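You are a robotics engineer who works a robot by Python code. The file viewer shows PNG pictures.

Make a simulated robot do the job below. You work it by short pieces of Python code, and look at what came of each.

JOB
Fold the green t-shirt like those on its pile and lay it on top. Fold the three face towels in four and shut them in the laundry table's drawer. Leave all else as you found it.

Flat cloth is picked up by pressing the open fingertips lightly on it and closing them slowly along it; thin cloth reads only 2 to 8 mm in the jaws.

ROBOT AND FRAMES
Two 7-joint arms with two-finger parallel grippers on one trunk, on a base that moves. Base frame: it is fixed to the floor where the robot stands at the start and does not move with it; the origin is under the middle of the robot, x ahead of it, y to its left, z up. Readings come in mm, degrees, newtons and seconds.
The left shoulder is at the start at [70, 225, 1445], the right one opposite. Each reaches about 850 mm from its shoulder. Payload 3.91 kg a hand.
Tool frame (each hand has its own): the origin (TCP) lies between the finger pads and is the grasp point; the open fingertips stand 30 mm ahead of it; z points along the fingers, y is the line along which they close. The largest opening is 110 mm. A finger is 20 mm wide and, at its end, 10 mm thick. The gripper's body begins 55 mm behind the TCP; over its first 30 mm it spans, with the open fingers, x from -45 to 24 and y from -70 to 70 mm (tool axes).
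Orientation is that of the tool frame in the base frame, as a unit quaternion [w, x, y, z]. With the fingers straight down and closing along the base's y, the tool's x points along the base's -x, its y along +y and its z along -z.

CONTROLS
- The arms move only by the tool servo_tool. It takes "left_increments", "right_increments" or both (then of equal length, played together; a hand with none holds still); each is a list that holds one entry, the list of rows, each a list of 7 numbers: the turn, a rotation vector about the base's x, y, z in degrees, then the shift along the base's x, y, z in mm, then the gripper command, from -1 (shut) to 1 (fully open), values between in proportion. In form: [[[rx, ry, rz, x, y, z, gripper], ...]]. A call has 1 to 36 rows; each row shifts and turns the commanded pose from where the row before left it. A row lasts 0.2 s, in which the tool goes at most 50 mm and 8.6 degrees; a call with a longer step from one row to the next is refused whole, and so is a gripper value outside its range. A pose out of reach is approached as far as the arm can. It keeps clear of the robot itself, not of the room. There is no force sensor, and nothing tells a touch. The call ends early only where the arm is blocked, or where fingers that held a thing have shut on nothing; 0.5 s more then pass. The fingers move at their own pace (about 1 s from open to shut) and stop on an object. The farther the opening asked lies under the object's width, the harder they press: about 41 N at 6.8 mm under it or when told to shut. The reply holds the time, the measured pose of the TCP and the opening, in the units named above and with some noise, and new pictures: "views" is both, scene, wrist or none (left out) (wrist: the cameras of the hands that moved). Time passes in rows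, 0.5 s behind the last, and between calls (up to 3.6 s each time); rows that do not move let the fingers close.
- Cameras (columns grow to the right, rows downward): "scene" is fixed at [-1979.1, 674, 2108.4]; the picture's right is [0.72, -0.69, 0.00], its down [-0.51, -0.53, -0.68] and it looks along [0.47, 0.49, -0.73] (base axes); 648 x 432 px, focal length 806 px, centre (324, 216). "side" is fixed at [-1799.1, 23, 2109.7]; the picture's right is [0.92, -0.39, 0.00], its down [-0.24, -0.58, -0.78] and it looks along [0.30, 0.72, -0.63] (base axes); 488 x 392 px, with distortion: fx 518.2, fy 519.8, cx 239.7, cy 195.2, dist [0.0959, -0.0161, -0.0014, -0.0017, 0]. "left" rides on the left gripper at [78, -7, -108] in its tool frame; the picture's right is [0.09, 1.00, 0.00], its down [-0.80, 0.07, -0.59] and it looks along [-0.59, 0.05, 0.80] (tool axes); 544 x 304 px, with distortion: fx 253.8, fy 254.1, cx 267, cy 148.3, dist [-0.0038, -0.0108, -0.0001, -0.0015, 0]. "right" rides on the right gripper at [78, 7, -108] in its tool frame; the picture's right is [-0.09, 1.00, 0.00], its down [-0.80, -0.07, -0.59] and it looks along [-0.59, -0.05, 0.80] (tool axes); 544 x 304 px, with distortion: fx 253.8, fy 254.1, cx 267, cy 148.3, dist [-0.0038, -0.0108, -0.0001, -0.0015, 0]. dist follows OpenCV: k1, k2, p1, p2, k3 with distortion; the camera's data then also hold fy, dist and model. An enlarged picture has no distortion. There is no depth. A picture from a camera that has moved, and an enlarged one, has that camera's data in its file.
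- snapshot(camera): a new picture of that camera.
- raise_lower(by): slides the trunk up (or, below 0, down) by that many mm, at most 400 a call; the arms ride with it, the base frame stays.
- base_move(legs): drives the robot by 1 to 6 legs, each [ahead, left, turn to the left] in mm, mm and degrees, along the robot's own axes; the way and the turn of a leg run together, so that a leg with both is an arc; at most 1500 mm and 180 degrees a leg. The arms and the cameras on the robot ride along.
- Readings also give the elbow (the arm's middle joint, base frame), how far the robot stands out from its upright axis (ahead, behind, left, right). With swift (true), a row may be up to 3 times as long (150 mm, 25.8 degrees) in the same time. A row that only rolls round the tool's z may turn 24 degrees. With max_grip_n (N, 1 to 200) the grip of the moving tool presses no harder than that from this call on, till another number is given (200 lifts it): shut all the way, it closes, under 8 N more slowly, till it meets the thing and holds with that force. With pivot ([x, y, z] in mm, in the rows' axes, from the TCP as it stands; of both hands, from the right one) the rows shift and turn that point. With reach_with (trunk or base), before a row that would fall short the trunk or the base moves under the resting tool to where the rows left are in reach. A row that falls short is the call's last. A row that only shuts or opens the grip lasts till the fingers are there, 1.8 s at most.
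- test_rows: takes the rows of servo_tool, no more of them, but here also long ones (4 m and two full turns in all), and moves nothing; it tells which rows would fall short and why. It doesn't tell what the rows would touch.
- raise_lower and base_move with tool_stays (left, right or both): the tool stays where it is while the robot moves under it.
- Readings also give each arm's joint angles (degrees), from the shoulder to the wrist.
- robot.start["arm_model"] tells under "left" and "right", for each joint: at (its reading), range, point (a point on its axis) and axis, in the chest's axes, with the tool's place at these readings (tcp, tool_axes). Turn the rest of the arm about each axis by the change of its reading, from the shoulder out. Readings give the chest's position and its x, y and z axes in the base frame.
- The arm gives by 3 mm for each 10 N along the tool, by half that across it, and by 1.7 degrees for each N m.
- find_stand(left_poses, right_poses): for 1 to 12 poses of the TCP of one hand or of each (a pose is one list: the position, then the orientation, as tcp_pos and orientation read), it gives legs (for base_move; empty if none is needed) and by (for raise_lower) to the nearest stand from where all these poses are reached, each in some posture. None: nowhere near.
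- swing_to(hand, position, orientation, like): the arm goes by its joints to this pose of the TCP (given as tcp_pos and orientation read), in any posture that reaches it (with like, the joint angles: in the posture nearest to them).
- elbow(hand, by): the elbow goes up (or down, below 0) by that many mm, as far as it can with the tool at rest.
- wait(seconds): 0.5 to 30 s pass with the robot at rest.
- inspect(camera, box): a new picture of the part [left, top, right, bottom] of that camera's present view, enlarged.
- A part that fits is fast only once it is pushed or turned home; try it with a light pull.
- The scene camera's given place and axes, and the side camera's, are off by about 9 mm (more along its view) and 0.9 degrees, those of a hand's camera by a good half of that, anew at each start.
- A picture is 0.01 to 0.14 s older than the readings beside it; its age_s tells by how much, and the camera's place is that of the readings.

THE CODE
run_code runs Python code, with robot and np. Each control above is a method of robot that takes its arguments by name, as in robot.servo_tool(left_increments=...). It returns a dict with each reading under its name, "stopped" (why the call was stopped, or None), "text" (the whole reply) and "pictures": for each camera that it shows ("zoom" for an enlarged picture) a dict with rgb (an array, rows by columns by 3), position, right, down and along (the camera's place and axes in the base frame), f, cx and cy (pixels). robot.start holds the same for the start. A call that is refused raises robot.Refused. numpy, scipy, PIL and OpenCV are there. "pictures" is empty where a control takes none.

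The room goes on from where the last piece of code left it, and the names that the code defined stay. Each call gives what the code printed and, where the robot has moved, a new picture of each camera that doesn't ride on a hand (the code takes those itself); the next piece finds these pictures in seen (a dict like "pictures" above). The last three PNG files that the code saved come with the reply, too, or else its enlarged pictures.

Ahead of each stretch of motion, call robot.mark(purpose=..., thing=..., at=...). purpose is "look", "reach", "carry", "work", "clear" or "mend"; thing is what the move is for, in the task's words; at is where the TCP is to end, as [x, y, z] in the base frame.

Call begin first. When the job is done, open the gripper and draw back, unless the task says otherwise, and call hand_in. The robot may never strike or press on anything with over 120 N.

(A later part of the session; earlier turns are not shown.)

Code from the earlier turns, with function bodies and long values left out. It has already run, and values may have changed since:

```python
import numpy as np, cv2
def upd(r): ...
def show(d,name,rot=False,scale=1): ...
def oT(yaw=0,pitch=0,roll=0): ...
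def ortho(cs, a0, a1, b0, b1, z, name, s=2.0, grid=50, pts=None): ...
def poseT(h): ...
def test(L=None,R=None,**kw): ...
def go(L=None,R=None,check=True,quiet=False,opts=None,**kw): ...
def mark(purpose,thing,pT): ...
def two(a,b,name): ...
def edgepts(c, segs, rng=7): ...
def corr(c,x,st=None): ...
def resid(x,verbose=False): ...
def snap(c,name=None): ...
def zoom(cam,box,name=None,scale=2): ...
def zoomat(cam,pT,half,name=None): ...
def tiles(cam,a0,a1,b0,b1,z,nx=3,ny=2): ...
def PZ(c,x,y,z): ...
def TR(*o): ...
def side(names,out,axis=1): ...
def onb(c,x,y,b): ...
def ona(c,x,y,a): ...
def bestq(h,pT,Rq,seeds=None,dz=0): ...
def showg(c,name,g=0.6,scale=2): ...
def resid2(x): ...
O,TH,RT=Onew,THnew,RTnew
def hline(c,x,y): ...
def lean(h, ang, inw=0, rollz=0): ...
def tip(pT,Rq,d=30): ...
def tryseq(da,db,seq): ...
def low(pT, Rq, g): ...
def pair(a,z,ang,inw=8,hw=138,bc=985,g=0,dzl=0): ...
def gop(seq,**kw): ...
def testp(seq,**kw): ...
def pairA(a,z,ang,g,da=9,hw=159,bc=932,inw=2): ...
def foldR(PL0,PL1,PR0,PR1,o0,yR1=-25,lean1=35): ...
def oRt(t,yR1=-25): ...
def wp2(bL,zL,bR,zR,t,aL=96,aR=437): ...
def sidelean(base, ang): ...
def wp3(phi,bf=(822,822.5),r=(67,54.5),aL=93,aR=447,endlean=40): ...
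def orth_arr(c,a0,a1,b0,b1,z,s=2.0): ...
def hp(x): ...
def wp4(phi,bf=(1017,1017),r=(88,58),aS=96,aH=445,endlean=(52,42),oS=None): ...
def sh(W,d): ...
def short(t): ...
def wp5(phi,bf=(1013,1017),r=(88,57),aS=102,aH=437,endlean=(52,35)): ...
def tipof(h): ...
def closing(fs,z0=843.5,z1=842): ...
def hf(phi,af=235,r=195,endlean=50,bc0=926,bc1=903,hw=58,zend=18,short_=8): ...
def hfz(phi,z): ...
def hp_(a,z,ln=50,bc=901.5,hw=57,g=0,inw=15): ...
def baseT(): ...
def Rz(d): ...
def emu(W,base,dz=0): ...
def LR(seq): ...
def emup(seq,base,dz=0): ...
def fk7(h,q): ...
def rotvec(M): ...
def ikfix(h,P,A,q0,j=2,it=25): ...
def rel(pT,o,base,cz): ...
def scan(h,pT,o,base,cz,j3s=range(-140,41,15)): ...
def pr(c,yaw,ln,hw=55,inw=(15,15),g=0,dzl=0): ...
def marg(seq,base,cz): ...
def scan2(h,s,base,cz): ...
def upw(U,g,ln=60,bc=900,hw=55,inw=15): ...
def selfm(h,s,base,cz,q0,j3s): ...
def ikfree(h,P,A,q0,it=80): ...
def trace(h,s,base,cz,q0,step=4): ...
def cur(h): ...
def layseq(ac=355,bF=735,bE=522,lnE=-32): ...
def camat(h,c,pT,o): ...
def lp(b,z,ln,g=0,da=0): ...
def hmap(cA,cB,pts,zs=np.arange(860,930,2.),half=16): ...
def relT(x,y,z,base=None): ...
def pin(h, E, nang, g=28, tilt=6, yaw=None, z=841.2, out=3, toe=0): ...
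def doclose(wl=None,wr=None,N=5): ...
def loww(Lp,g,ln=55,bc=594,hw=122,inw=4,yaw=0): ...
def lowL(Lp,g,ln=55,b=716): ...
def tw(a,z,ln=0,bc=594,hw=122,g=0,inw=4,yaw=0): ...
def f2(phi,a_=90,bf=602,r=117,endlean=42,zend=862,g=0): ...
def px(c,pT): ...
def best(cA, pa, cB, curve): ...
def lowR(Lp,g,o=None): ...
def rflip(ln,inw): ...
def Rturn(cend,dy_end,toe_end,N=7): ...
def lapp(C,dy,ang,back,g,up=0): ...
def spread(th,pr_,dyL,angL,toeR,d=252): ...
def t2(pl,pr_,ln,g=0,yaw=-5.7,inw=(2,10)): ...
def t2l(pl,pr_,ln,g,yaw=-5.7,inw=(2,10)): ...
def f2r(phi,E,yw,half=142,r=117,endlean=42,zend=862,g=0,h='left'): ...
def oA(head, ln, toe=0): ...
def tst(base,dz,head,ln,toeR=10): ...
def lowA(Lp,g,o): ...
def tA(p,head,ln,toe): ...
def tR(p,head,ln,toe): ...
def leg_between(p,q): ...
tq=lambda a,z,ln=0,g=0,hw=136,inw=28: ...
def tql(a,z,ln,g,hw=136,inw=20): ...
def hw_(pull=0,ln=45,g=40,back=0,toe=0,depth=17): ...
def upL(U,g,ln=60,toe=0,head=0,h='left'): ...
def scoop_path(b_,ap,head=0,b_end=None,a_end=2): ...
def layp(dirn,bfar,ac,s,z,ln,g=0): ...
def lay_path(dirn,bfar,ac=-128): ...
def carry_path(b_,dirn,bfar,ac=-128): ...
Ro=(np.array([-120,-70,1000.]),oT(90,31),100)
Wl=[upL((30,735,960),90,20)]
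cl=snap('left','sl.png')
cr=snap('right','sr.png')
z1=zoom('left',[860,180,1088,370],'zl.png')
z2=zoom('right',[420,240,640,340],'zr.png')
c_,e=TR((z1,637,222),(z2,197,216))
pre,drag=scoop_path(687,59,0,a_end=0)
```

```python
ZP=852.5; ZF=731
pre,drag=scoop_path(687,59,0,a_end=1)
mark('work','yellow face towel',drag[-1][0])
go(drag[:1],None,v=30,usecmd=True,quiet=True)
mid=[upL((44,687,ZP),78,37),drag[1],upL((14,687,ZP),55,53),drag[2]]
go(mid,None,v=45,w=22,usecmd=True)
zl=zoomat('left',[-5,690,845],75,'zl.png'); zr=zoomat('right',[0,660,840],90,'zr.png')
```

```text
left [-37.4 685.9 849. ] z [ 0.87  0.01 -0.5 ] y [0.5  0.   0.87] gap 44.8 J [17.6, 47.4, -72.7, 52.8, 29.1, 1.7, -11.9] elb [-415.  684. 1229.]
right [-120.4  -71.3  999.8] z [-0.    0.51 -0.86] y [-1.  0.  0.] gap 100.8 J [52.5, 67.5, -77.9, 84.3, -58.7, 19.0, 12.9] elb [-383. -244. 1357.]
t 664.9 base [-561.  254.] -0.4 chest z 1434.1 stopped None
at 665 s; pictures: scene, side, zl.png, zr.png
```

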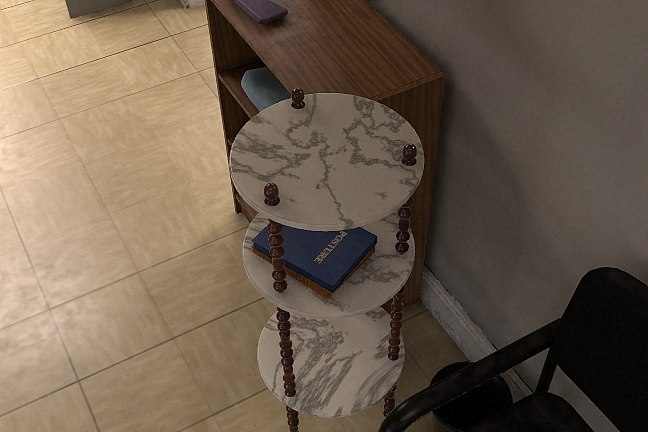

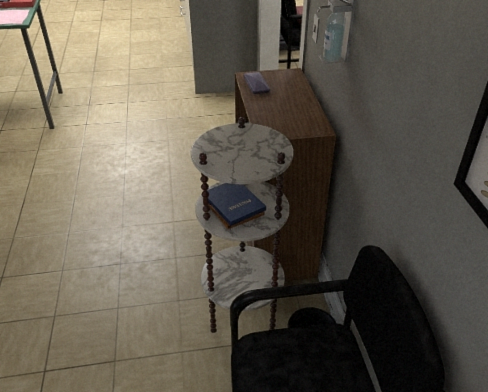

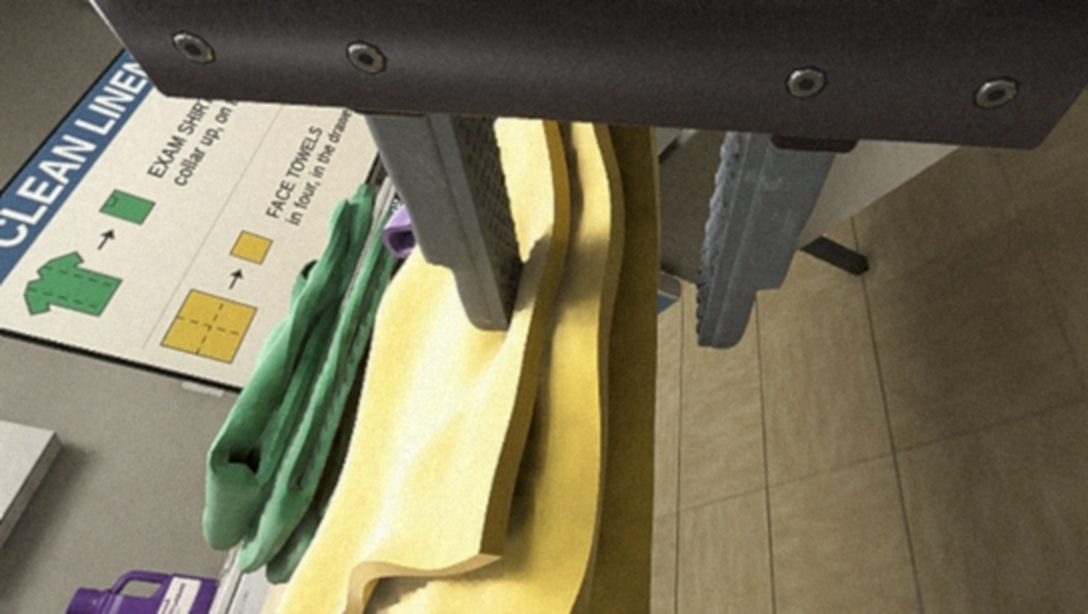

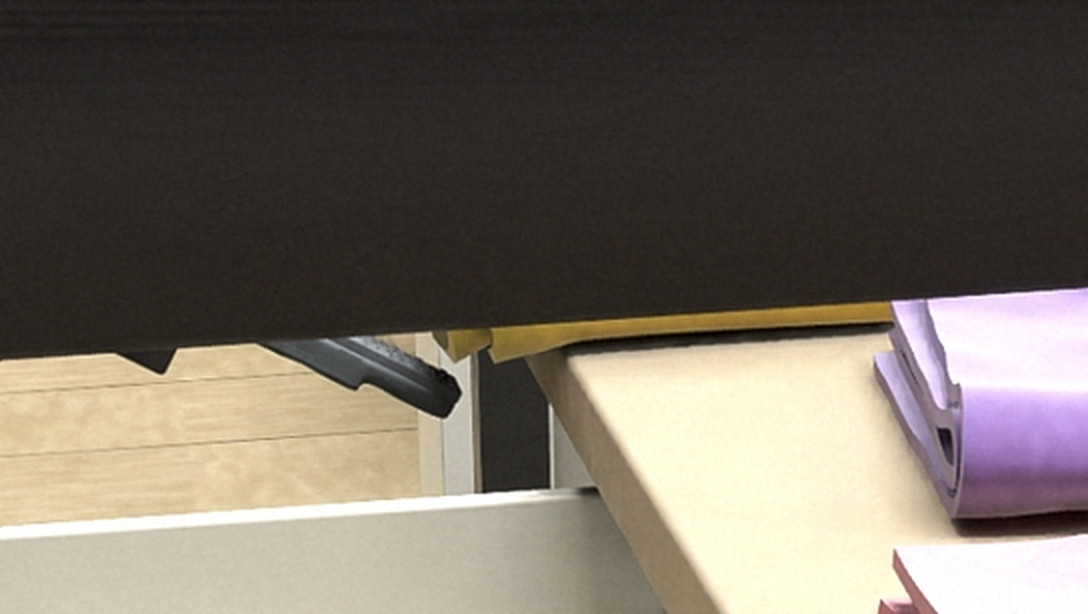

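```python
def scoop_close(b_,a_end=1,gfin=12):
    Ls=[upL((a_end,b_,ZP+dz),g,60) for g,dz in [(36,0),(28,0),(20,1),(gfin,3)]]
    Ls+= [(Ls[-1][0],Ls[-1][1],0)]*2
    go(Ls,None,n=[1]*6,usecmd=True,ease=False)
scoop_close(687)
zl=zoomat('left',[-5,690,845],75,'zl.png'); zr=zoomat('right',[0,660,840],90,'zr.png')
```

```text
left [-29.7 686.2 865. ] z [ 0.87  0.   -0.49] y [ 0.49 -0.    0.87] gap 10.0 J [18.1, 49.9, -72.2, 56.9, 28.2, -0.1, -12.5] elb [-415.  693. 1239.]
right [-120.4  -71.2  999.8] z [-0.    0.51 -0.86] y [-1.  0.  0.] gap 100.8 J [52.4, 67.6, -77.9, 84.3, -58.7, 19.0, 12.9] elb [-383. -244. 1357.]
t 667.0 base [-561.  254.] -0.4 chest z 1434.1 stopped None
at 667 s; pictures: scene, side, zl.png, zr.png
```

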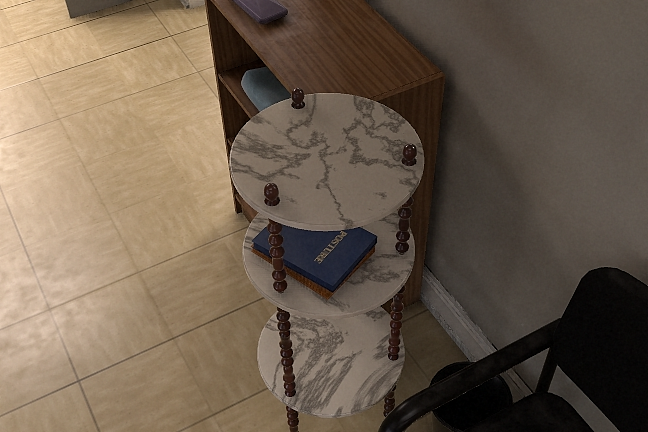

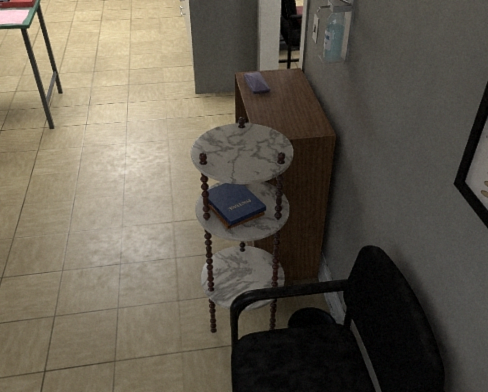

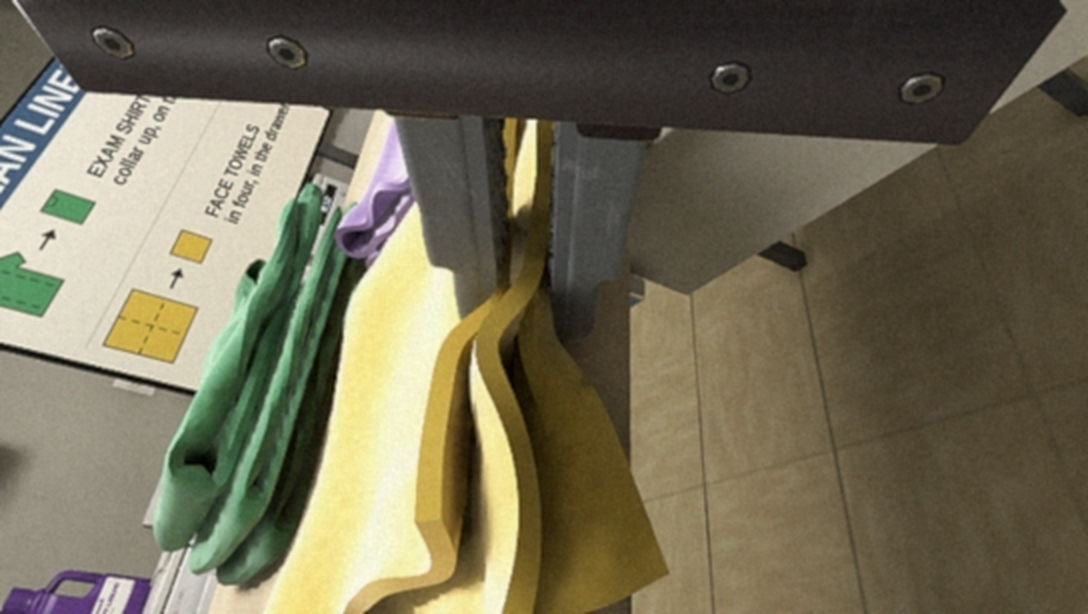

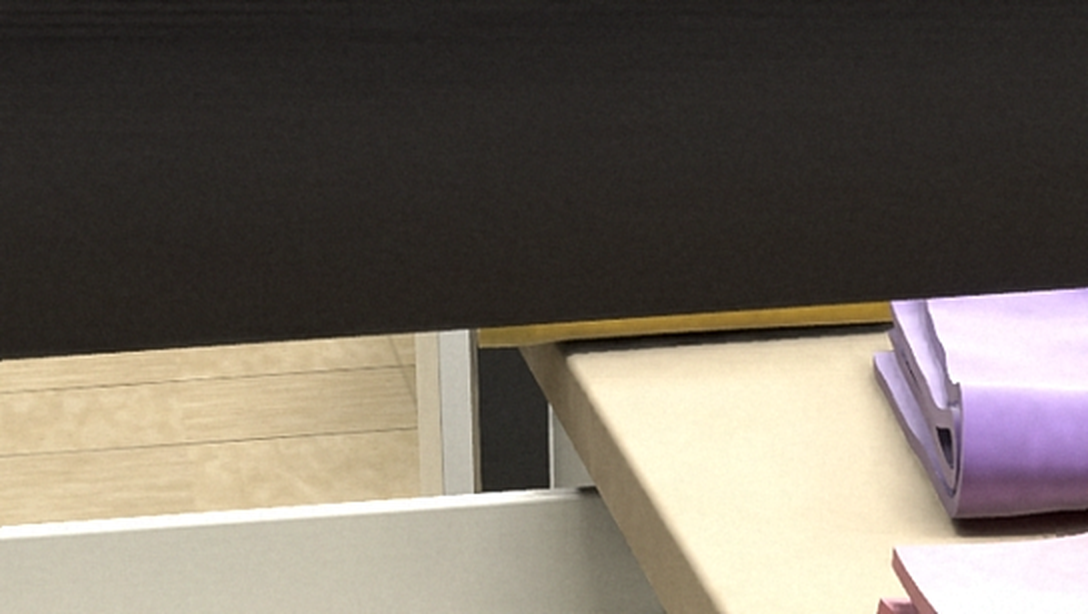

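```python
cp=carry_path(687,90,586)
Ro=(np.array([-120,-70,1000.]),oT(90,42),100)
mark('carry','yellow face towel',lay_path(90,586)[-1][0])
go([cp[0]],[Ro],v=70,usecmd=True)
cl=snap('left','sl.png'); zr=zoomat('right',[20,660,875],100,'zr.png')
```

```text
left [-14.8 686.5 921. ] z [ 0.71  0.   -0.7 ] y [0.7  0.   0.71] gap 10.0 J [27.0, 63.6, -70.1, 76.1, 0.5, -11.4, -8.6] elb [-412.  737. 1303.]
right [-119.3  -70.7 1000.4] z [-0.    0.67 -0.74] y [-1. -0.  0.] gap 100.8 J [50.3, 66.0, -77.3, 76.6, -57.9, 32.7, 7.3] elb [-380. -240. 1348.]
t 668.5 base [-561.  254.] -0.4 chest z 1434.1 stopped None
at 669 s; pictures: scene, side, sl.png, zr.png
```

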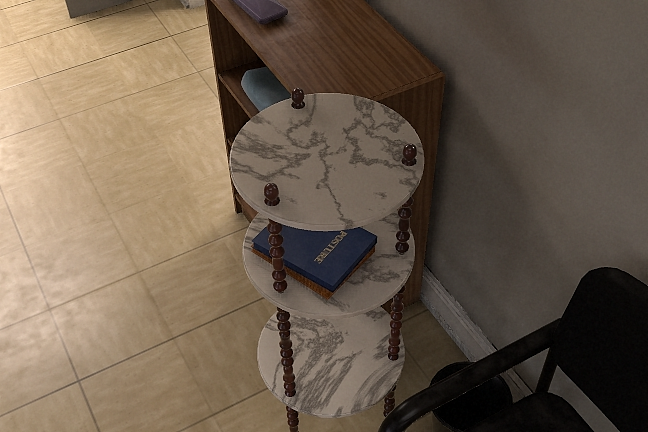

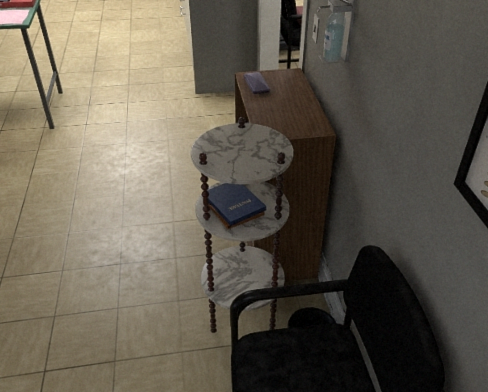

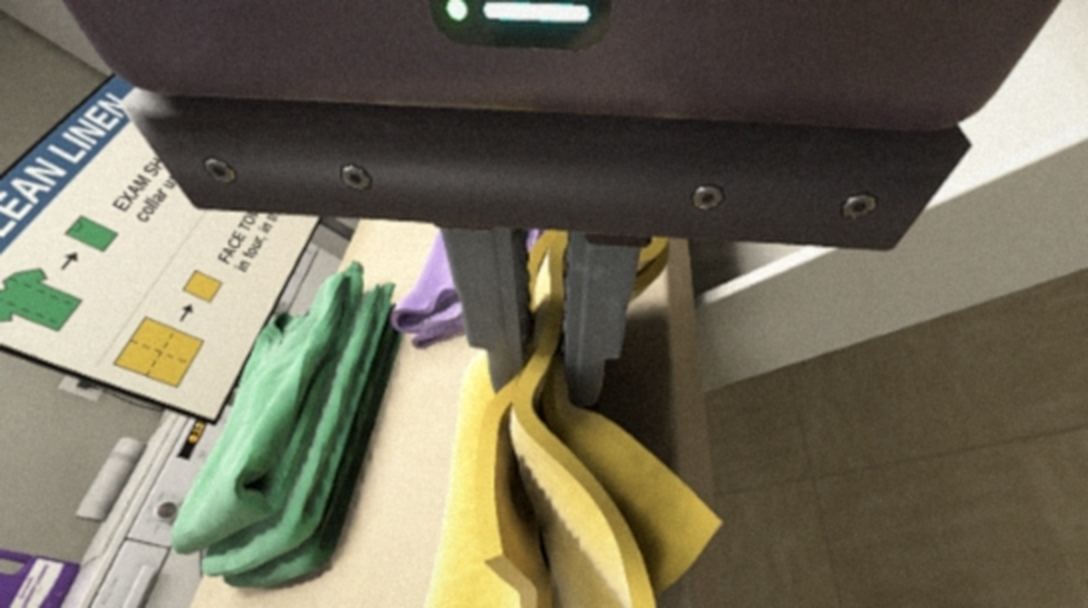

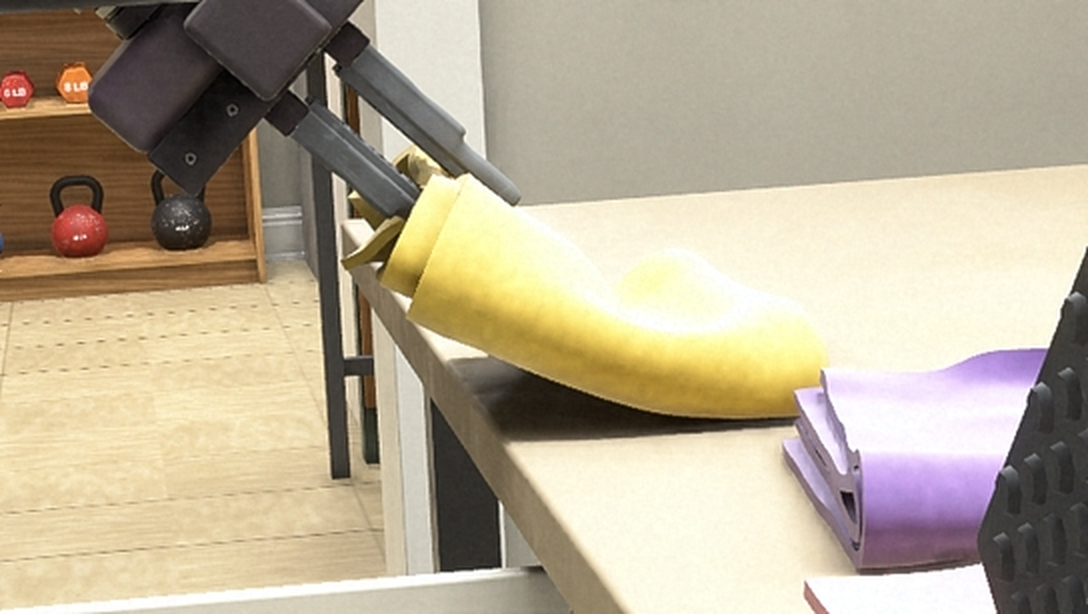

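```python
zl=zoom('left',[380,225,800,608],'zl.png'); zr=zoomat('right',[-10,660,890],45,'zr.png')
```

```text
at 669 s; pictures: zl.png, zr.png
```

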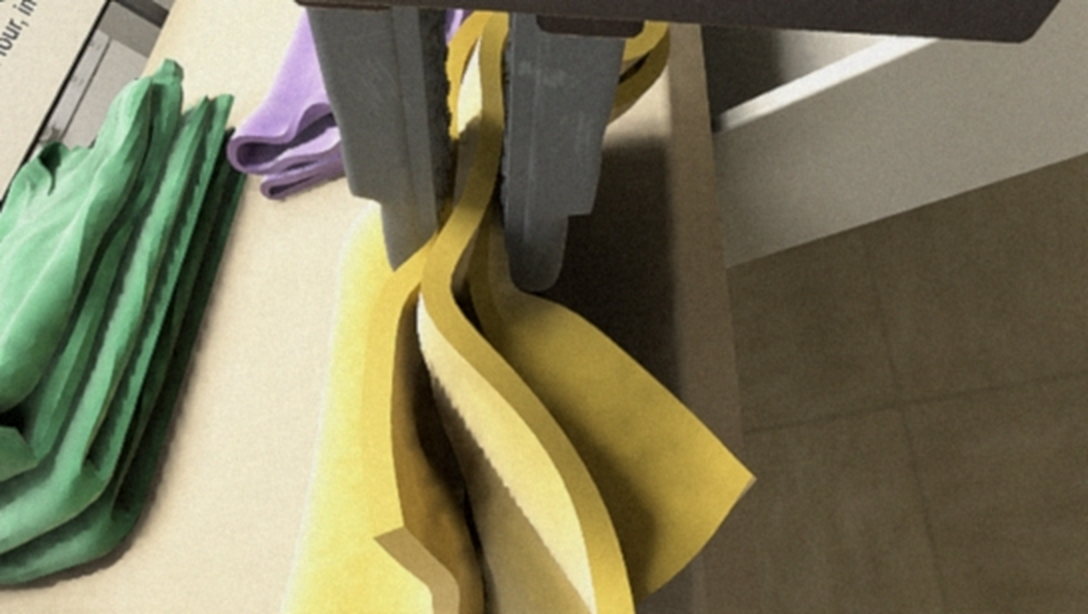

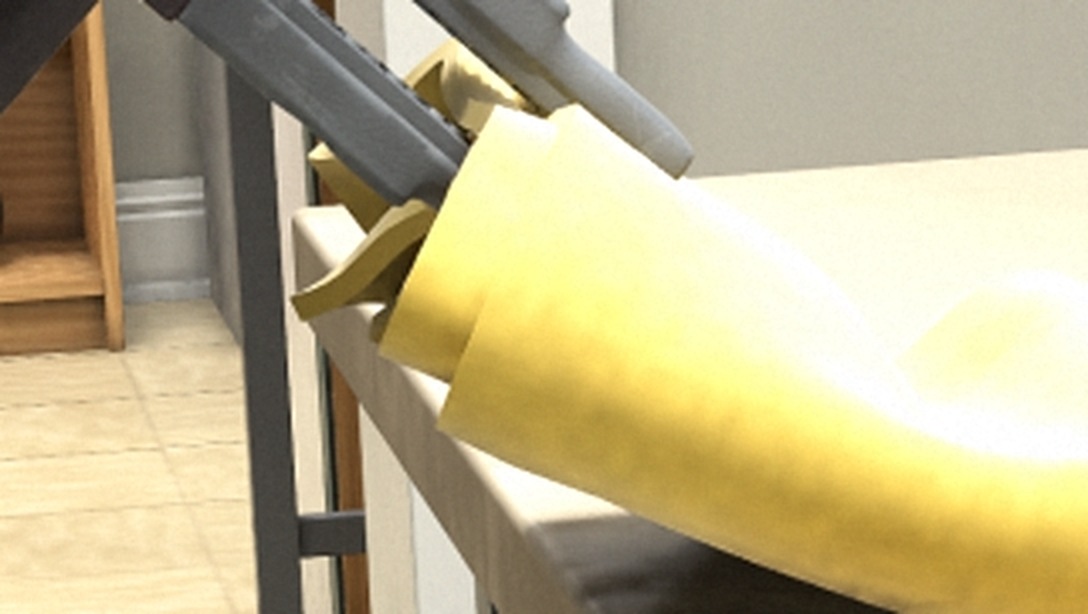

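```python
for q in [(295,300),(372,335),(310,155)]: print(q,TR((zl,755,480),(zr,*q)))
for P in [(-15,760,843),(-5,750,843),(-15,720,843),(10,740,843),(30,740,843)]: print(P,px(zl,P),px(zr,P))
print(tipof('left'))
```

```text
(295, 300) (array([-41.2, 733.7, 885.6]), [0.6, 0.6])
(372, 335) (array([-32.7, 730.9, 877.8]), [3.0, 3.0])
(310, 155) (array([-43.4, 738.1, 904.4]), [6.6, 6.6])
(-15, 760, 843) (np.float64(771.0), np.float64(729.0)) (np.float64(458.0), np.float64(519.0))
(-5, 750, 843) (np.float64(713.0), np.float64(657.0)) (np.float64(526.0), np.float64(526.0))
(-15, 720, 843) (np.float64(745.0), np.float64(475.0)) (np.float64(488.0), np.float64(565.0))
(10, 740, 843) (np.float64(643.0), np.float64(596.0)) (np.float64(626.0), np.float64(530.0))
(30, 740, 843) (np.float64(566.0), np.float64(599.0)) (np.float64(749.0), np.float64(521.0))
[  6.51683    686.58642955 899.86871356]
at 669 s; pictures: none, as the robot has not moved
```

```python
def lay_path(dirn,bfar,ac=-128):
    return [layp(dirn,bfar,ac,s,z+5,ln) for s,z,ln in [(12,900,14),(16,846,16),(48,820,22),(86,784,30),(110,756,36),(119,745,38)]]
cp=carry_path(687,90,584)
Ro=(np.array([-120,-70,1000.]),oT(90,36),100)
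go(cp[1:]+lay_path(90,584)[:1],[Ro]*4,v=130,usecmd=True)
upd(robot.wait(seconds=0.5))
cl=snap('left','sl.png'); zr=zoomat('right',[-120,560,830],140,'zr.png')
```

```text
left [-128.8  564.   934.3] z [-0.01  0.24 -0.97] y [0.01 0.97 0.24] gap 9.2 J [52.7, 49.4, -83.6, 86.0, -73.6, -33.2, 124.5] elb [-317.  690. 1309.]
right [-119.7  -71.9  999.7] z [-0.    0.59 -0.81] y [-1. -0.  0.] gap 100.8 J [51.2, 67.0, -77.3, 80.7, -58.3, 25.5, 10.1] elb [-382. -243. 1353.]
t 673.2 base [-560.  254.] -0.4 chest z 1434.6 stopped None
at 674 s; pictures: scene, side, sl.png, zr.png
```

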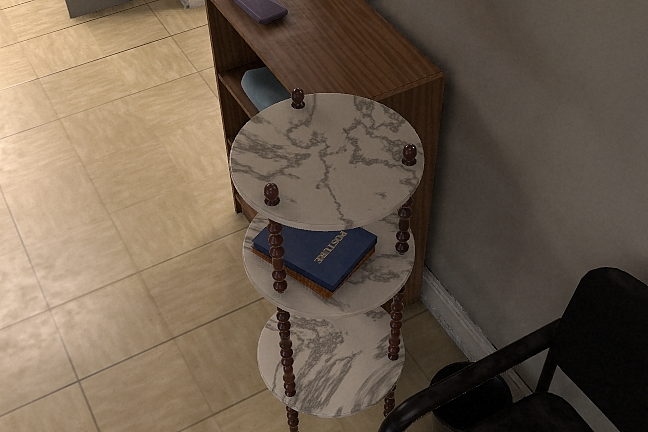

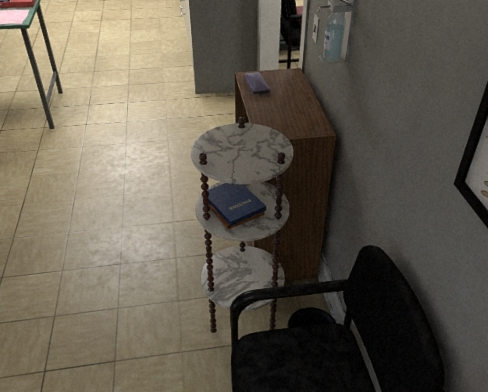

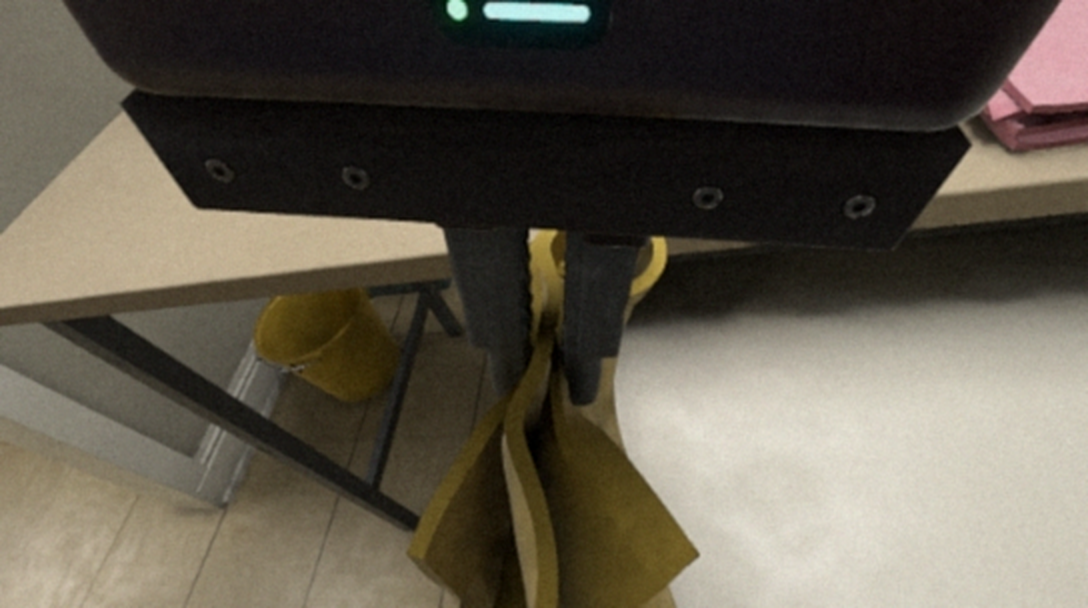

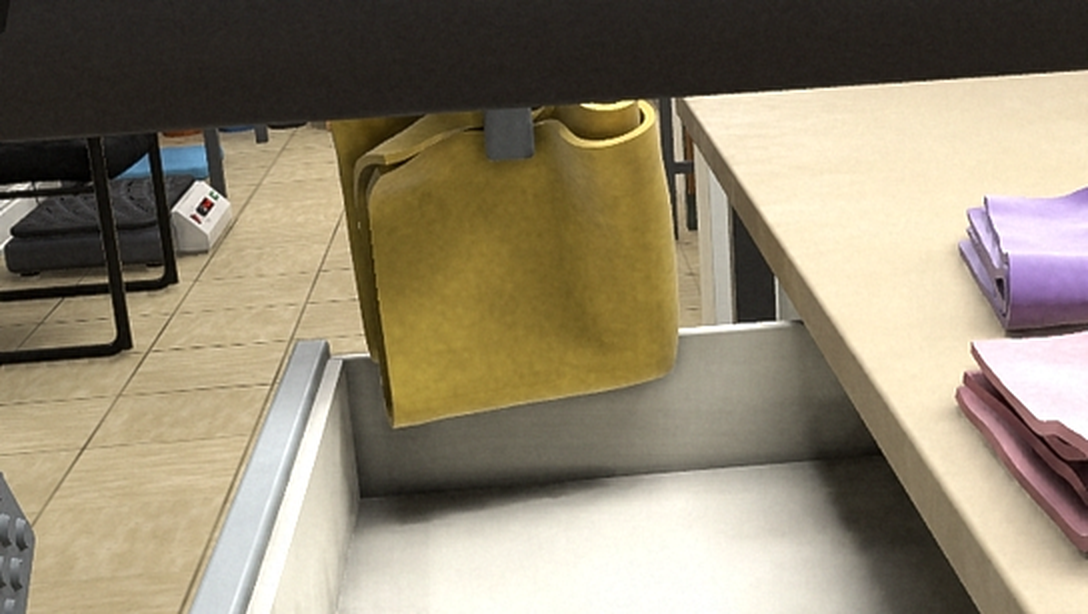

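```python
def lay2(dirn,bfar,ac=-128,Lf=130):
    k=Lf/130
    return [layp(dirn,bfar,ac,s*k,ZF+dz*k+z0,ln) for s,dz,z0,ln in [(17,128,0,16),(50,98,0,22),(90,60,0,30),(116,12,18,36),(126,0,19,38)]]
lp=lay2(90,584)
print(short(test(lp,None)))
go(lp,None,v=90,usecmd=True)
cl=snap('left','sl.png'); zr=zoomat('right',[-120,510,760],130,'zr.png')
```

```text
(9, 'every row is in reach')
left [-128.7  438.3  773.3] z [-0.01  0.61 -0.79] y [-0.    0.79  0.61] gap 9.0 J [39.7, -11.0, -84.6, 4.2, -46.3, -52.6, 99.9] elb [-300.  398. 1212.]
right [-119.8  -72.1  999.3] z [-0.    0.59 -0.81] y [-1. -0.  0.] gap 100.8 J [51.1, 66.9, -77.3, 80.9, -58.2, 25.3, 10.3] elb [-382. -242. 1353.]
t 678.3 base [-561.  254.] -0.4 chest z 1434.6 stopped None
at 678 s; pictures: scene, side, sl.png, zr.png
```

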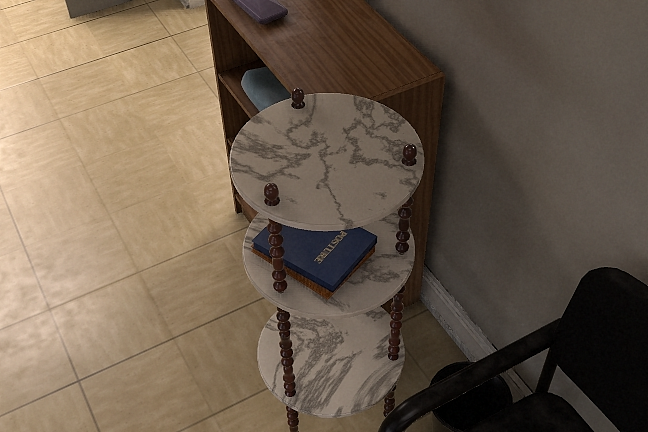

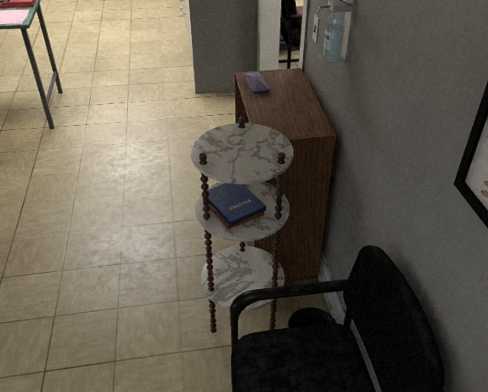

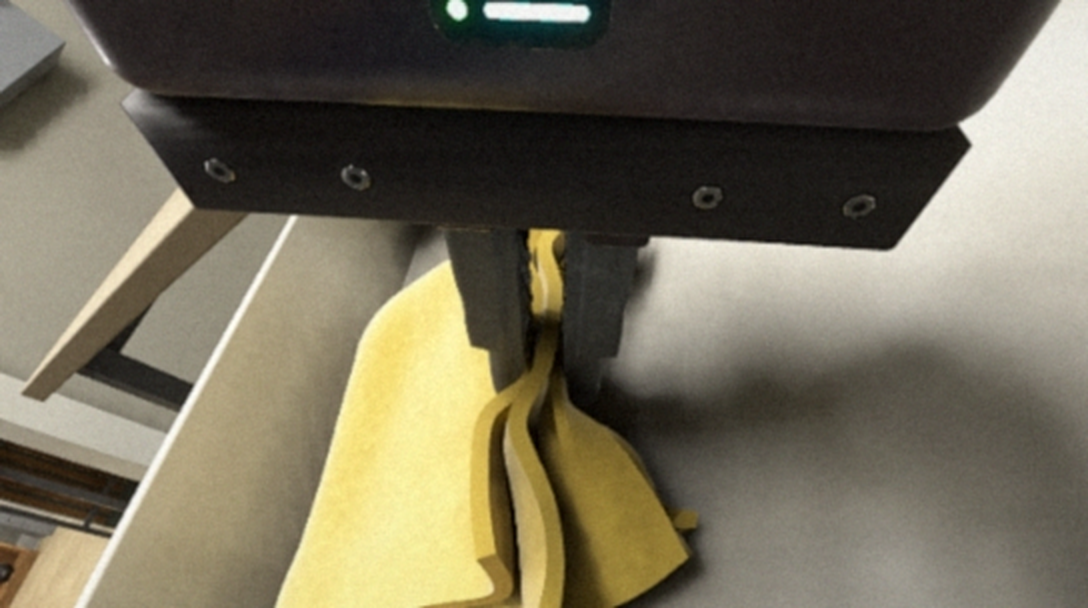

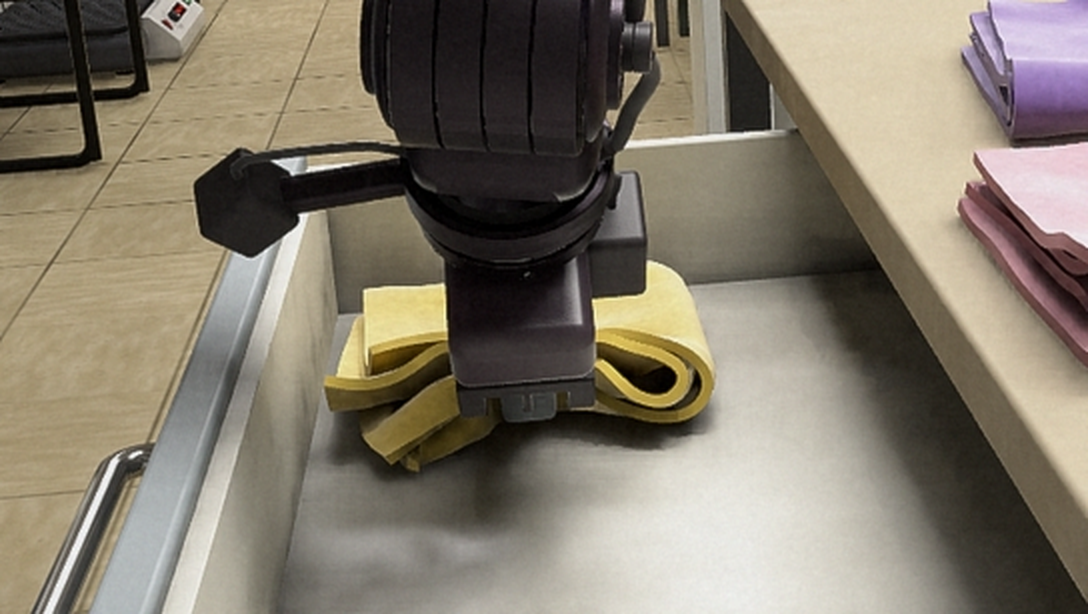

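```python
zl=zoom('left',[440,330,900,608],'zl.png'); zr2=zoomat('right',[-165,440,745],50,'zr.png')
print(TR((cl,690,556),(zr,393,464)),TR((cl,697,517),(zr,416,470)), 'far edge',PZ(cl,365,335,748),PZ(cl,280,600,748))
```

```text
(array([-181.1,  416.1,  740.5]), [0.7, 0.7]) (array([-172.5,  414.7,  738.1]), [1.0, 1.0]) far edge [-67.5 587.6 748. ] [-190.4  578.5  748. ]
at 678 s; pictures: zl.png, zr.png
```

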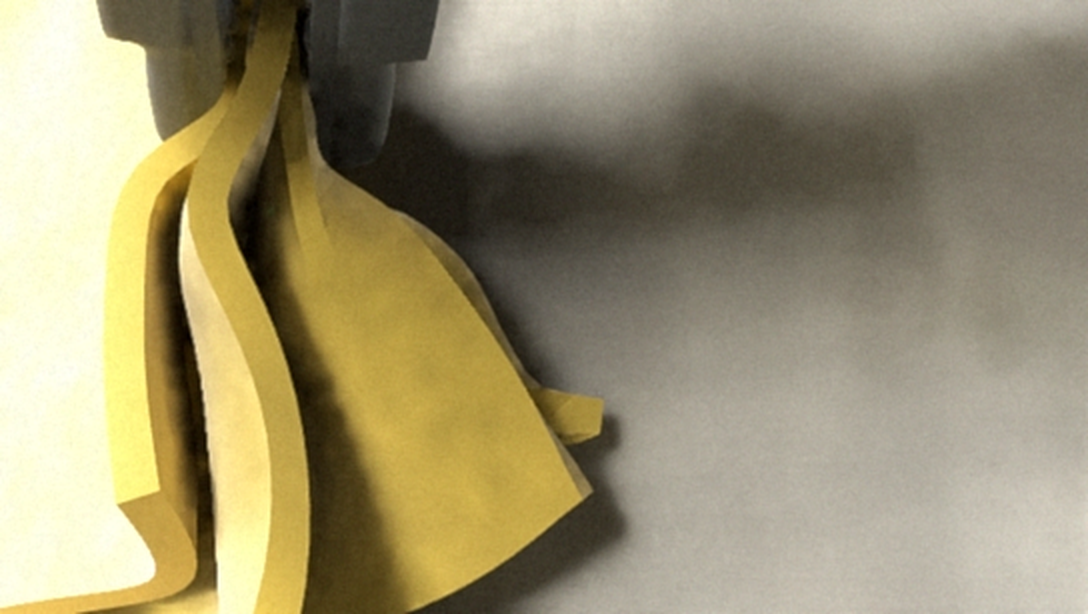

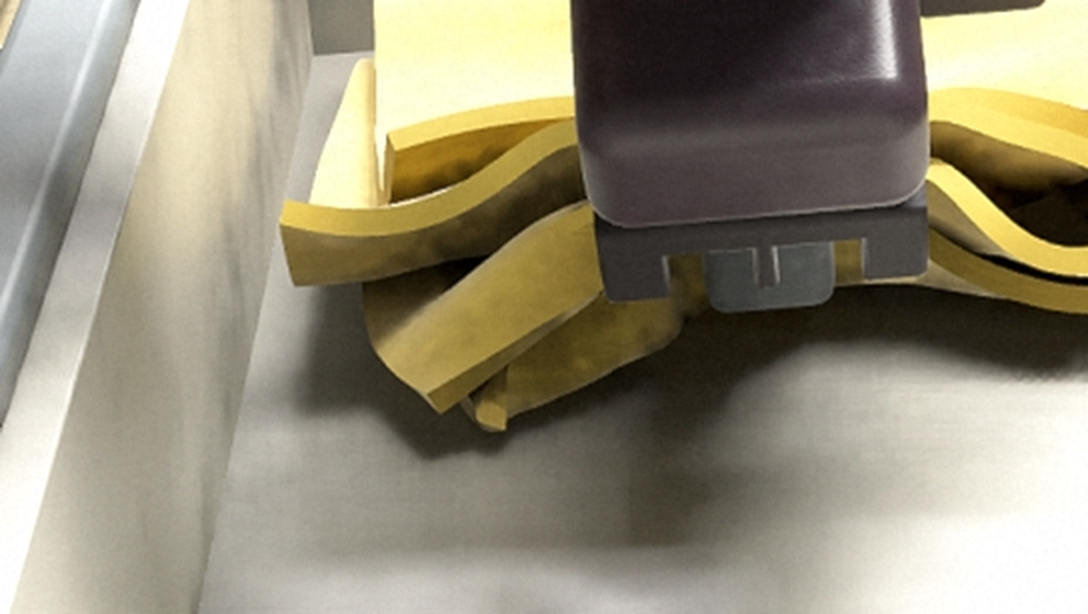

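```python
def rel_path(dirn,bfar,s=126,ac=-128,ln=38):
    o=Rz(dirn)*lean('left',ln,0); sg=1 if dirn<0 else -1
    Rt=RT.inv()*o; y=Rt.apply([0,1,0]); y=y if y[2]>0 else -y
    Lp=np.array([ac,bfar+sg*s,ZF+19.])-y*4.5
    op=[(low(Lp,o,g),o,g) for g in (17,26,26)]
    o2=Rz(dirn)*lean('left',ln-4,0); o3=Rz(dirn)*lean('left',20,0)
    wd=[(low(Lp+[0,sg*16,4],o,26),o,26),(low(Lp+[0,sg*36,20],o2,28),o2,28),(low(Lp+[0,sg*42,90],o3,40),o3,40)]
    return op,wd
op,wd=rel_path(90,584)
preP,dragP=scoop_path(507,103,-7,a_end=1)
lookP=upL((70,560,960),100,6,head=-7)
via=(np.array([-90,480,960.]),Rz(45)*lean('left',12,0),70)
print(short(test(op+wd+[via,lookP],None)))
mark('clear','yellow face towel',wd[-1][0])
go(op,None,n=[1,1,1],usecmd=True,ease=False,quiet=True)
go(wd[:2],None,v=60,usecmd=True,quiet=True,ease=False)
go(wd[2:],None,usecmd=True)
cl=snap('left','sl.png'); zr=zoomat('right',[-120,500,750],120,'zr.png')
```

```text
(22, 'every row is in reach')
left [-129.7  420.3  872.9] z [ 0.    0.35 -0.94] y [0.   0.94 0.35] gap 40.2 J [43.4, 20.1, -76.4, 64.3, -79.4, -52.1, 131.7] elb [-285.  560. 1228.]
right [-119.6  -72.6  999.1] z [-0.    0.59 -0.81] y [-1. -0.  0.] gap 100.8 J [51.2, 67.0, -77.3, 80.8, -58.3, 25.5, 10.2] elb [-382. -243. 1353.]
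t 682.7 base [-561.  254.] -0.4 chest z 1433.9 stopped None
at 683 s; pictures: scene, side, sl.png, zr.png
```

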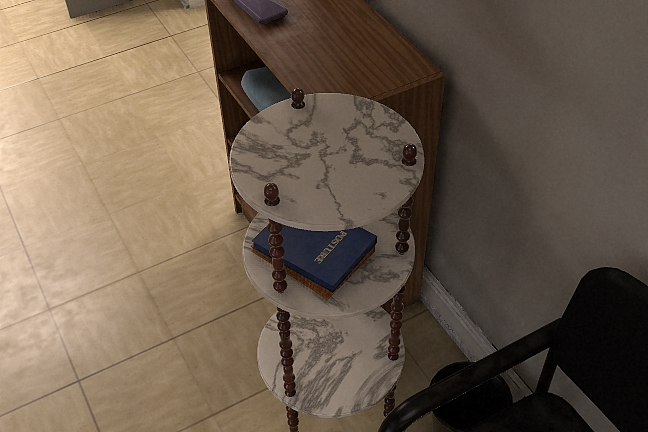

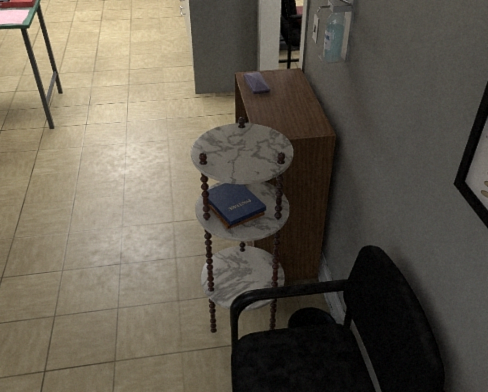

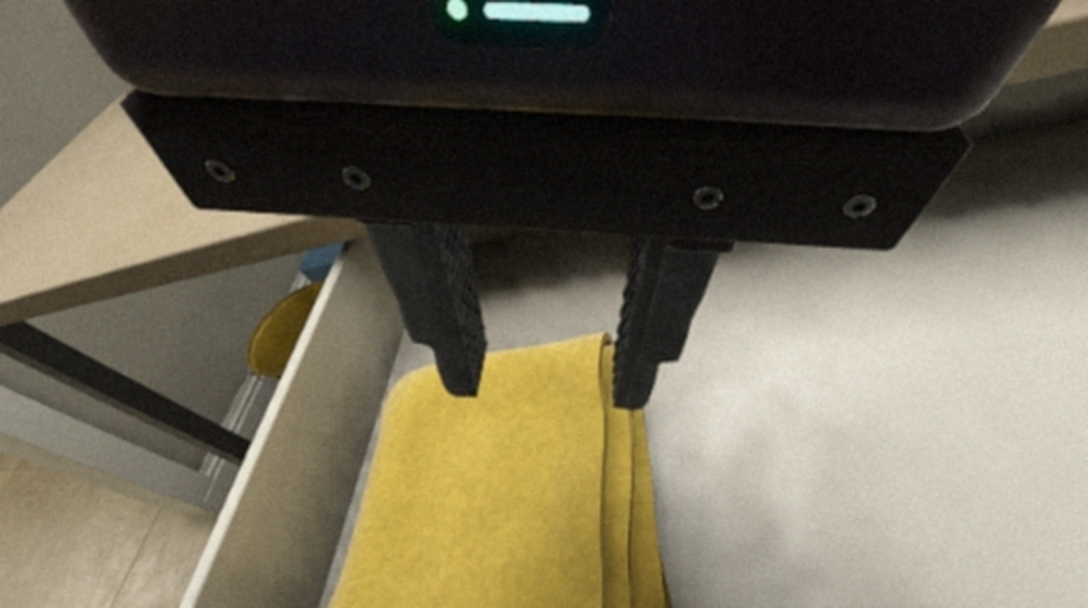

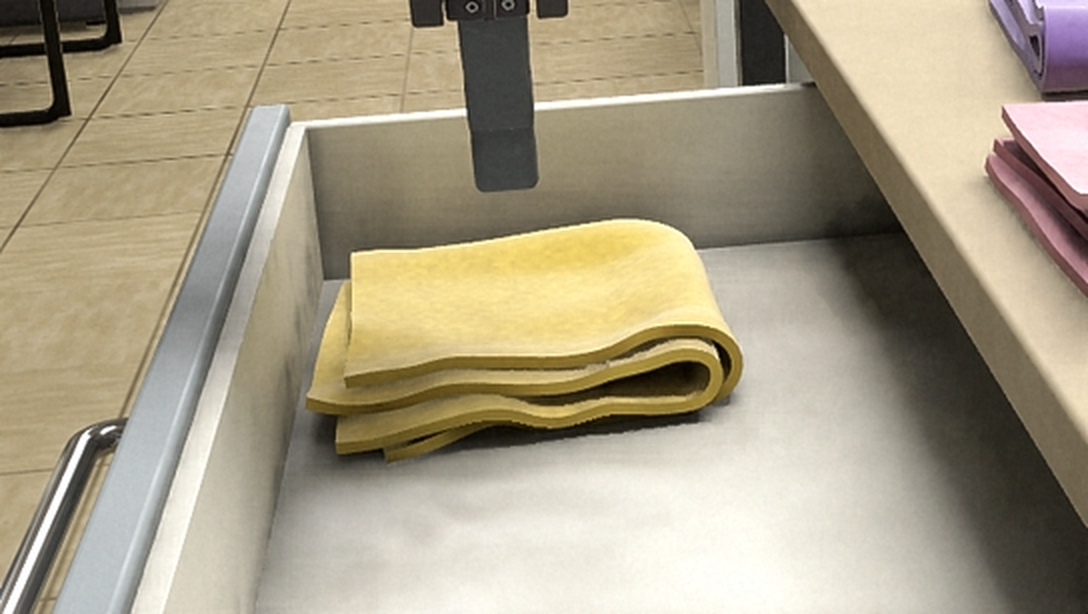

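```python
print('yellow edges',PZ(zr,390,460,733),PZ(zr,337,450,742),PZ(zr,308,408,750),PZ(zr,346,385,753),PZ(zr,700,410,735))
mark('reach','pink face towel',[5,295,858])
Ro=(np.array([-120,-90,1000.]),oT(90,30),100)
go([(np.array([-90,390,950.]),Rz(45)*lean('left',16,0),70),upL((35,345,960),90,20)],[Ro,Ro])
cl=snap('left','sl.png'); ortho([cl],-60,240,130,450,858,'ol.png'); show(cl,'sl.png',True,2); zr=zoomat('right',[60,280,850],100,'zr.png')
```

```text
yellow edges [-179.9  414.8  733. ] [-197.   407.9  742. ] [-207.8  426.8  750. ] [-194.8  437.   753. ] [-68.6 429.2 735. ]
left [-16.8 346.1 972.8] z [ 0.33  0.   -0.94] y [0.94 0.   0.33] gap 90.0 J [62.5, 27.5, -90.2, 80.7, -57.0, -36.2, 42.8] elb [-242.  597. 1308.]
right [-120.1  -88.7 1001.1] z [ 0.    0.5  -0.87] y [-1. -0. -0.] gap 100.8 J [52.5, 68.5, -77.5, 83.3, -59.7, 19.1, 11.0] elb [-386. -246. 1361.]
t 686.2 base [-561.  254.] -0.4 chest z 1434.9 stopped None
at 686 s; pictures: scene, side, ol.png, sl.png, zr.png
```

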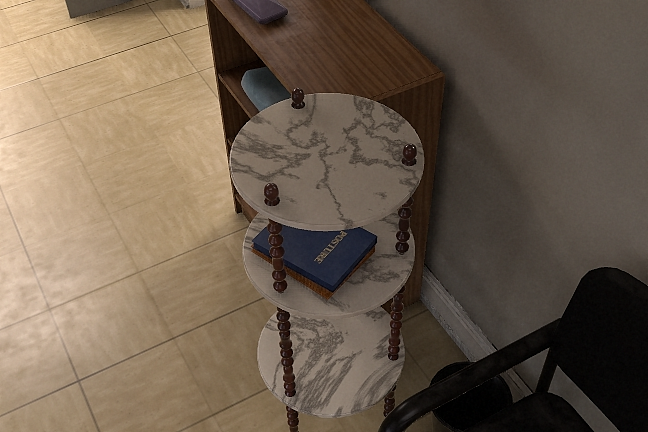

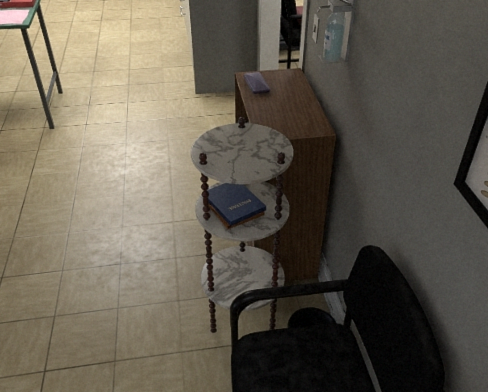

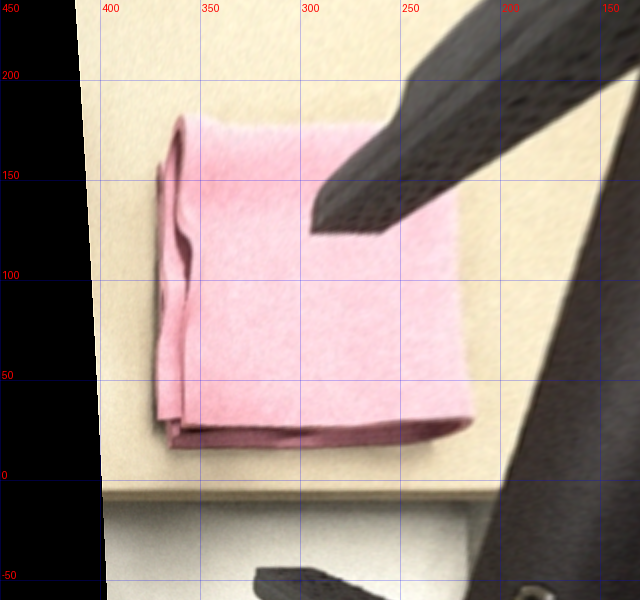

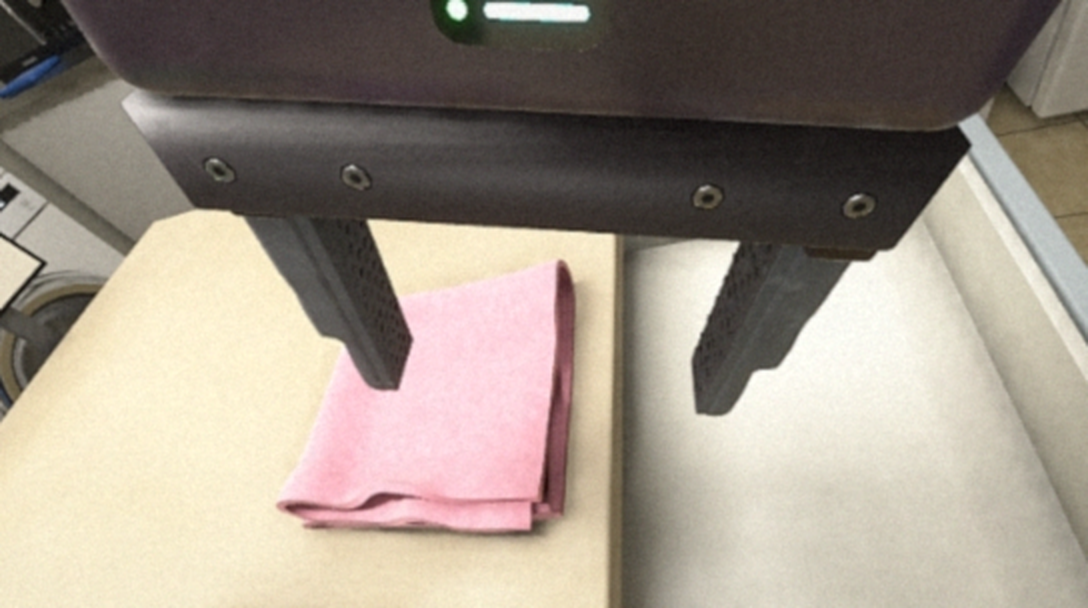

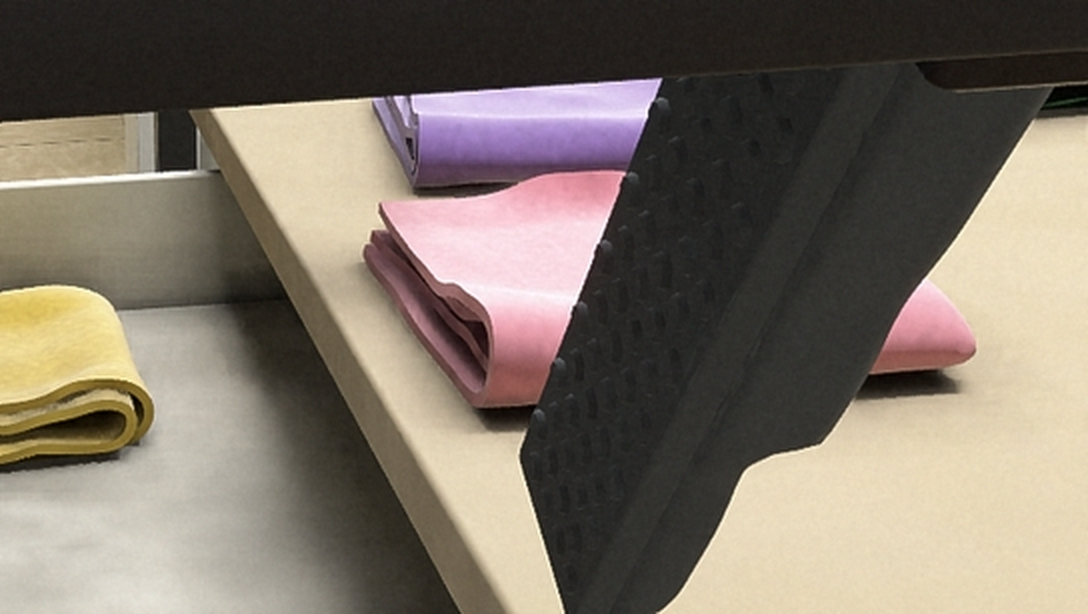

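```python
bP=299; ap=64
pre=[upL((ap-3,bP,ZP+22),92,29)]
drag=[upL((ap,bP,ZP),92,29),upL((46,bP,ZP),80,37),upL((29,bP,ZP),67,45),upL((14,bP,ZP),55,53),upL((0.5,bP,ZP),44,60)]
print(short(test(pre+drag,None)))
go(pre,None,v=110,usecmd=True,quiet=True); go(drag[:1],None,v=40,usecmd=True,quiet=True)
mark('work','pink face towel',drag[-1][0])
go(drag[1:],None,v=45,w=22,usecmd=True)
zl=zoomat('left',[-5,302,845],75,'zl.png'); zr=zoomat('right',[0,280,840],80,'zr.png')
```

```text
(11, 'every row is in reach')
left [-34.6 299.8 848.7] z [ 0.87  0.01 -0.5 ] y [0.5  0.   0.87] gap 44.0 J [50.7, 7.1, -134.7, 57.9, 21.8, -58.2, 27.0] elb [-264.  498. 1234.]
right [-120.4  -88.3 1001.2] z [ 0.    0.5  -0.87] y [-1.   -0.   -0.01] gap 100.8 J [52.6, 68.4, -77.5, 83.3, -59.7, 19.0, 11.1] elb [-385. -246. 1360.]
t 690.6 base [-561.  254.] -0.4 chest z 1434.8 stopped None
at 691 s; pictures: scene, side, zl.png, zr.png
```

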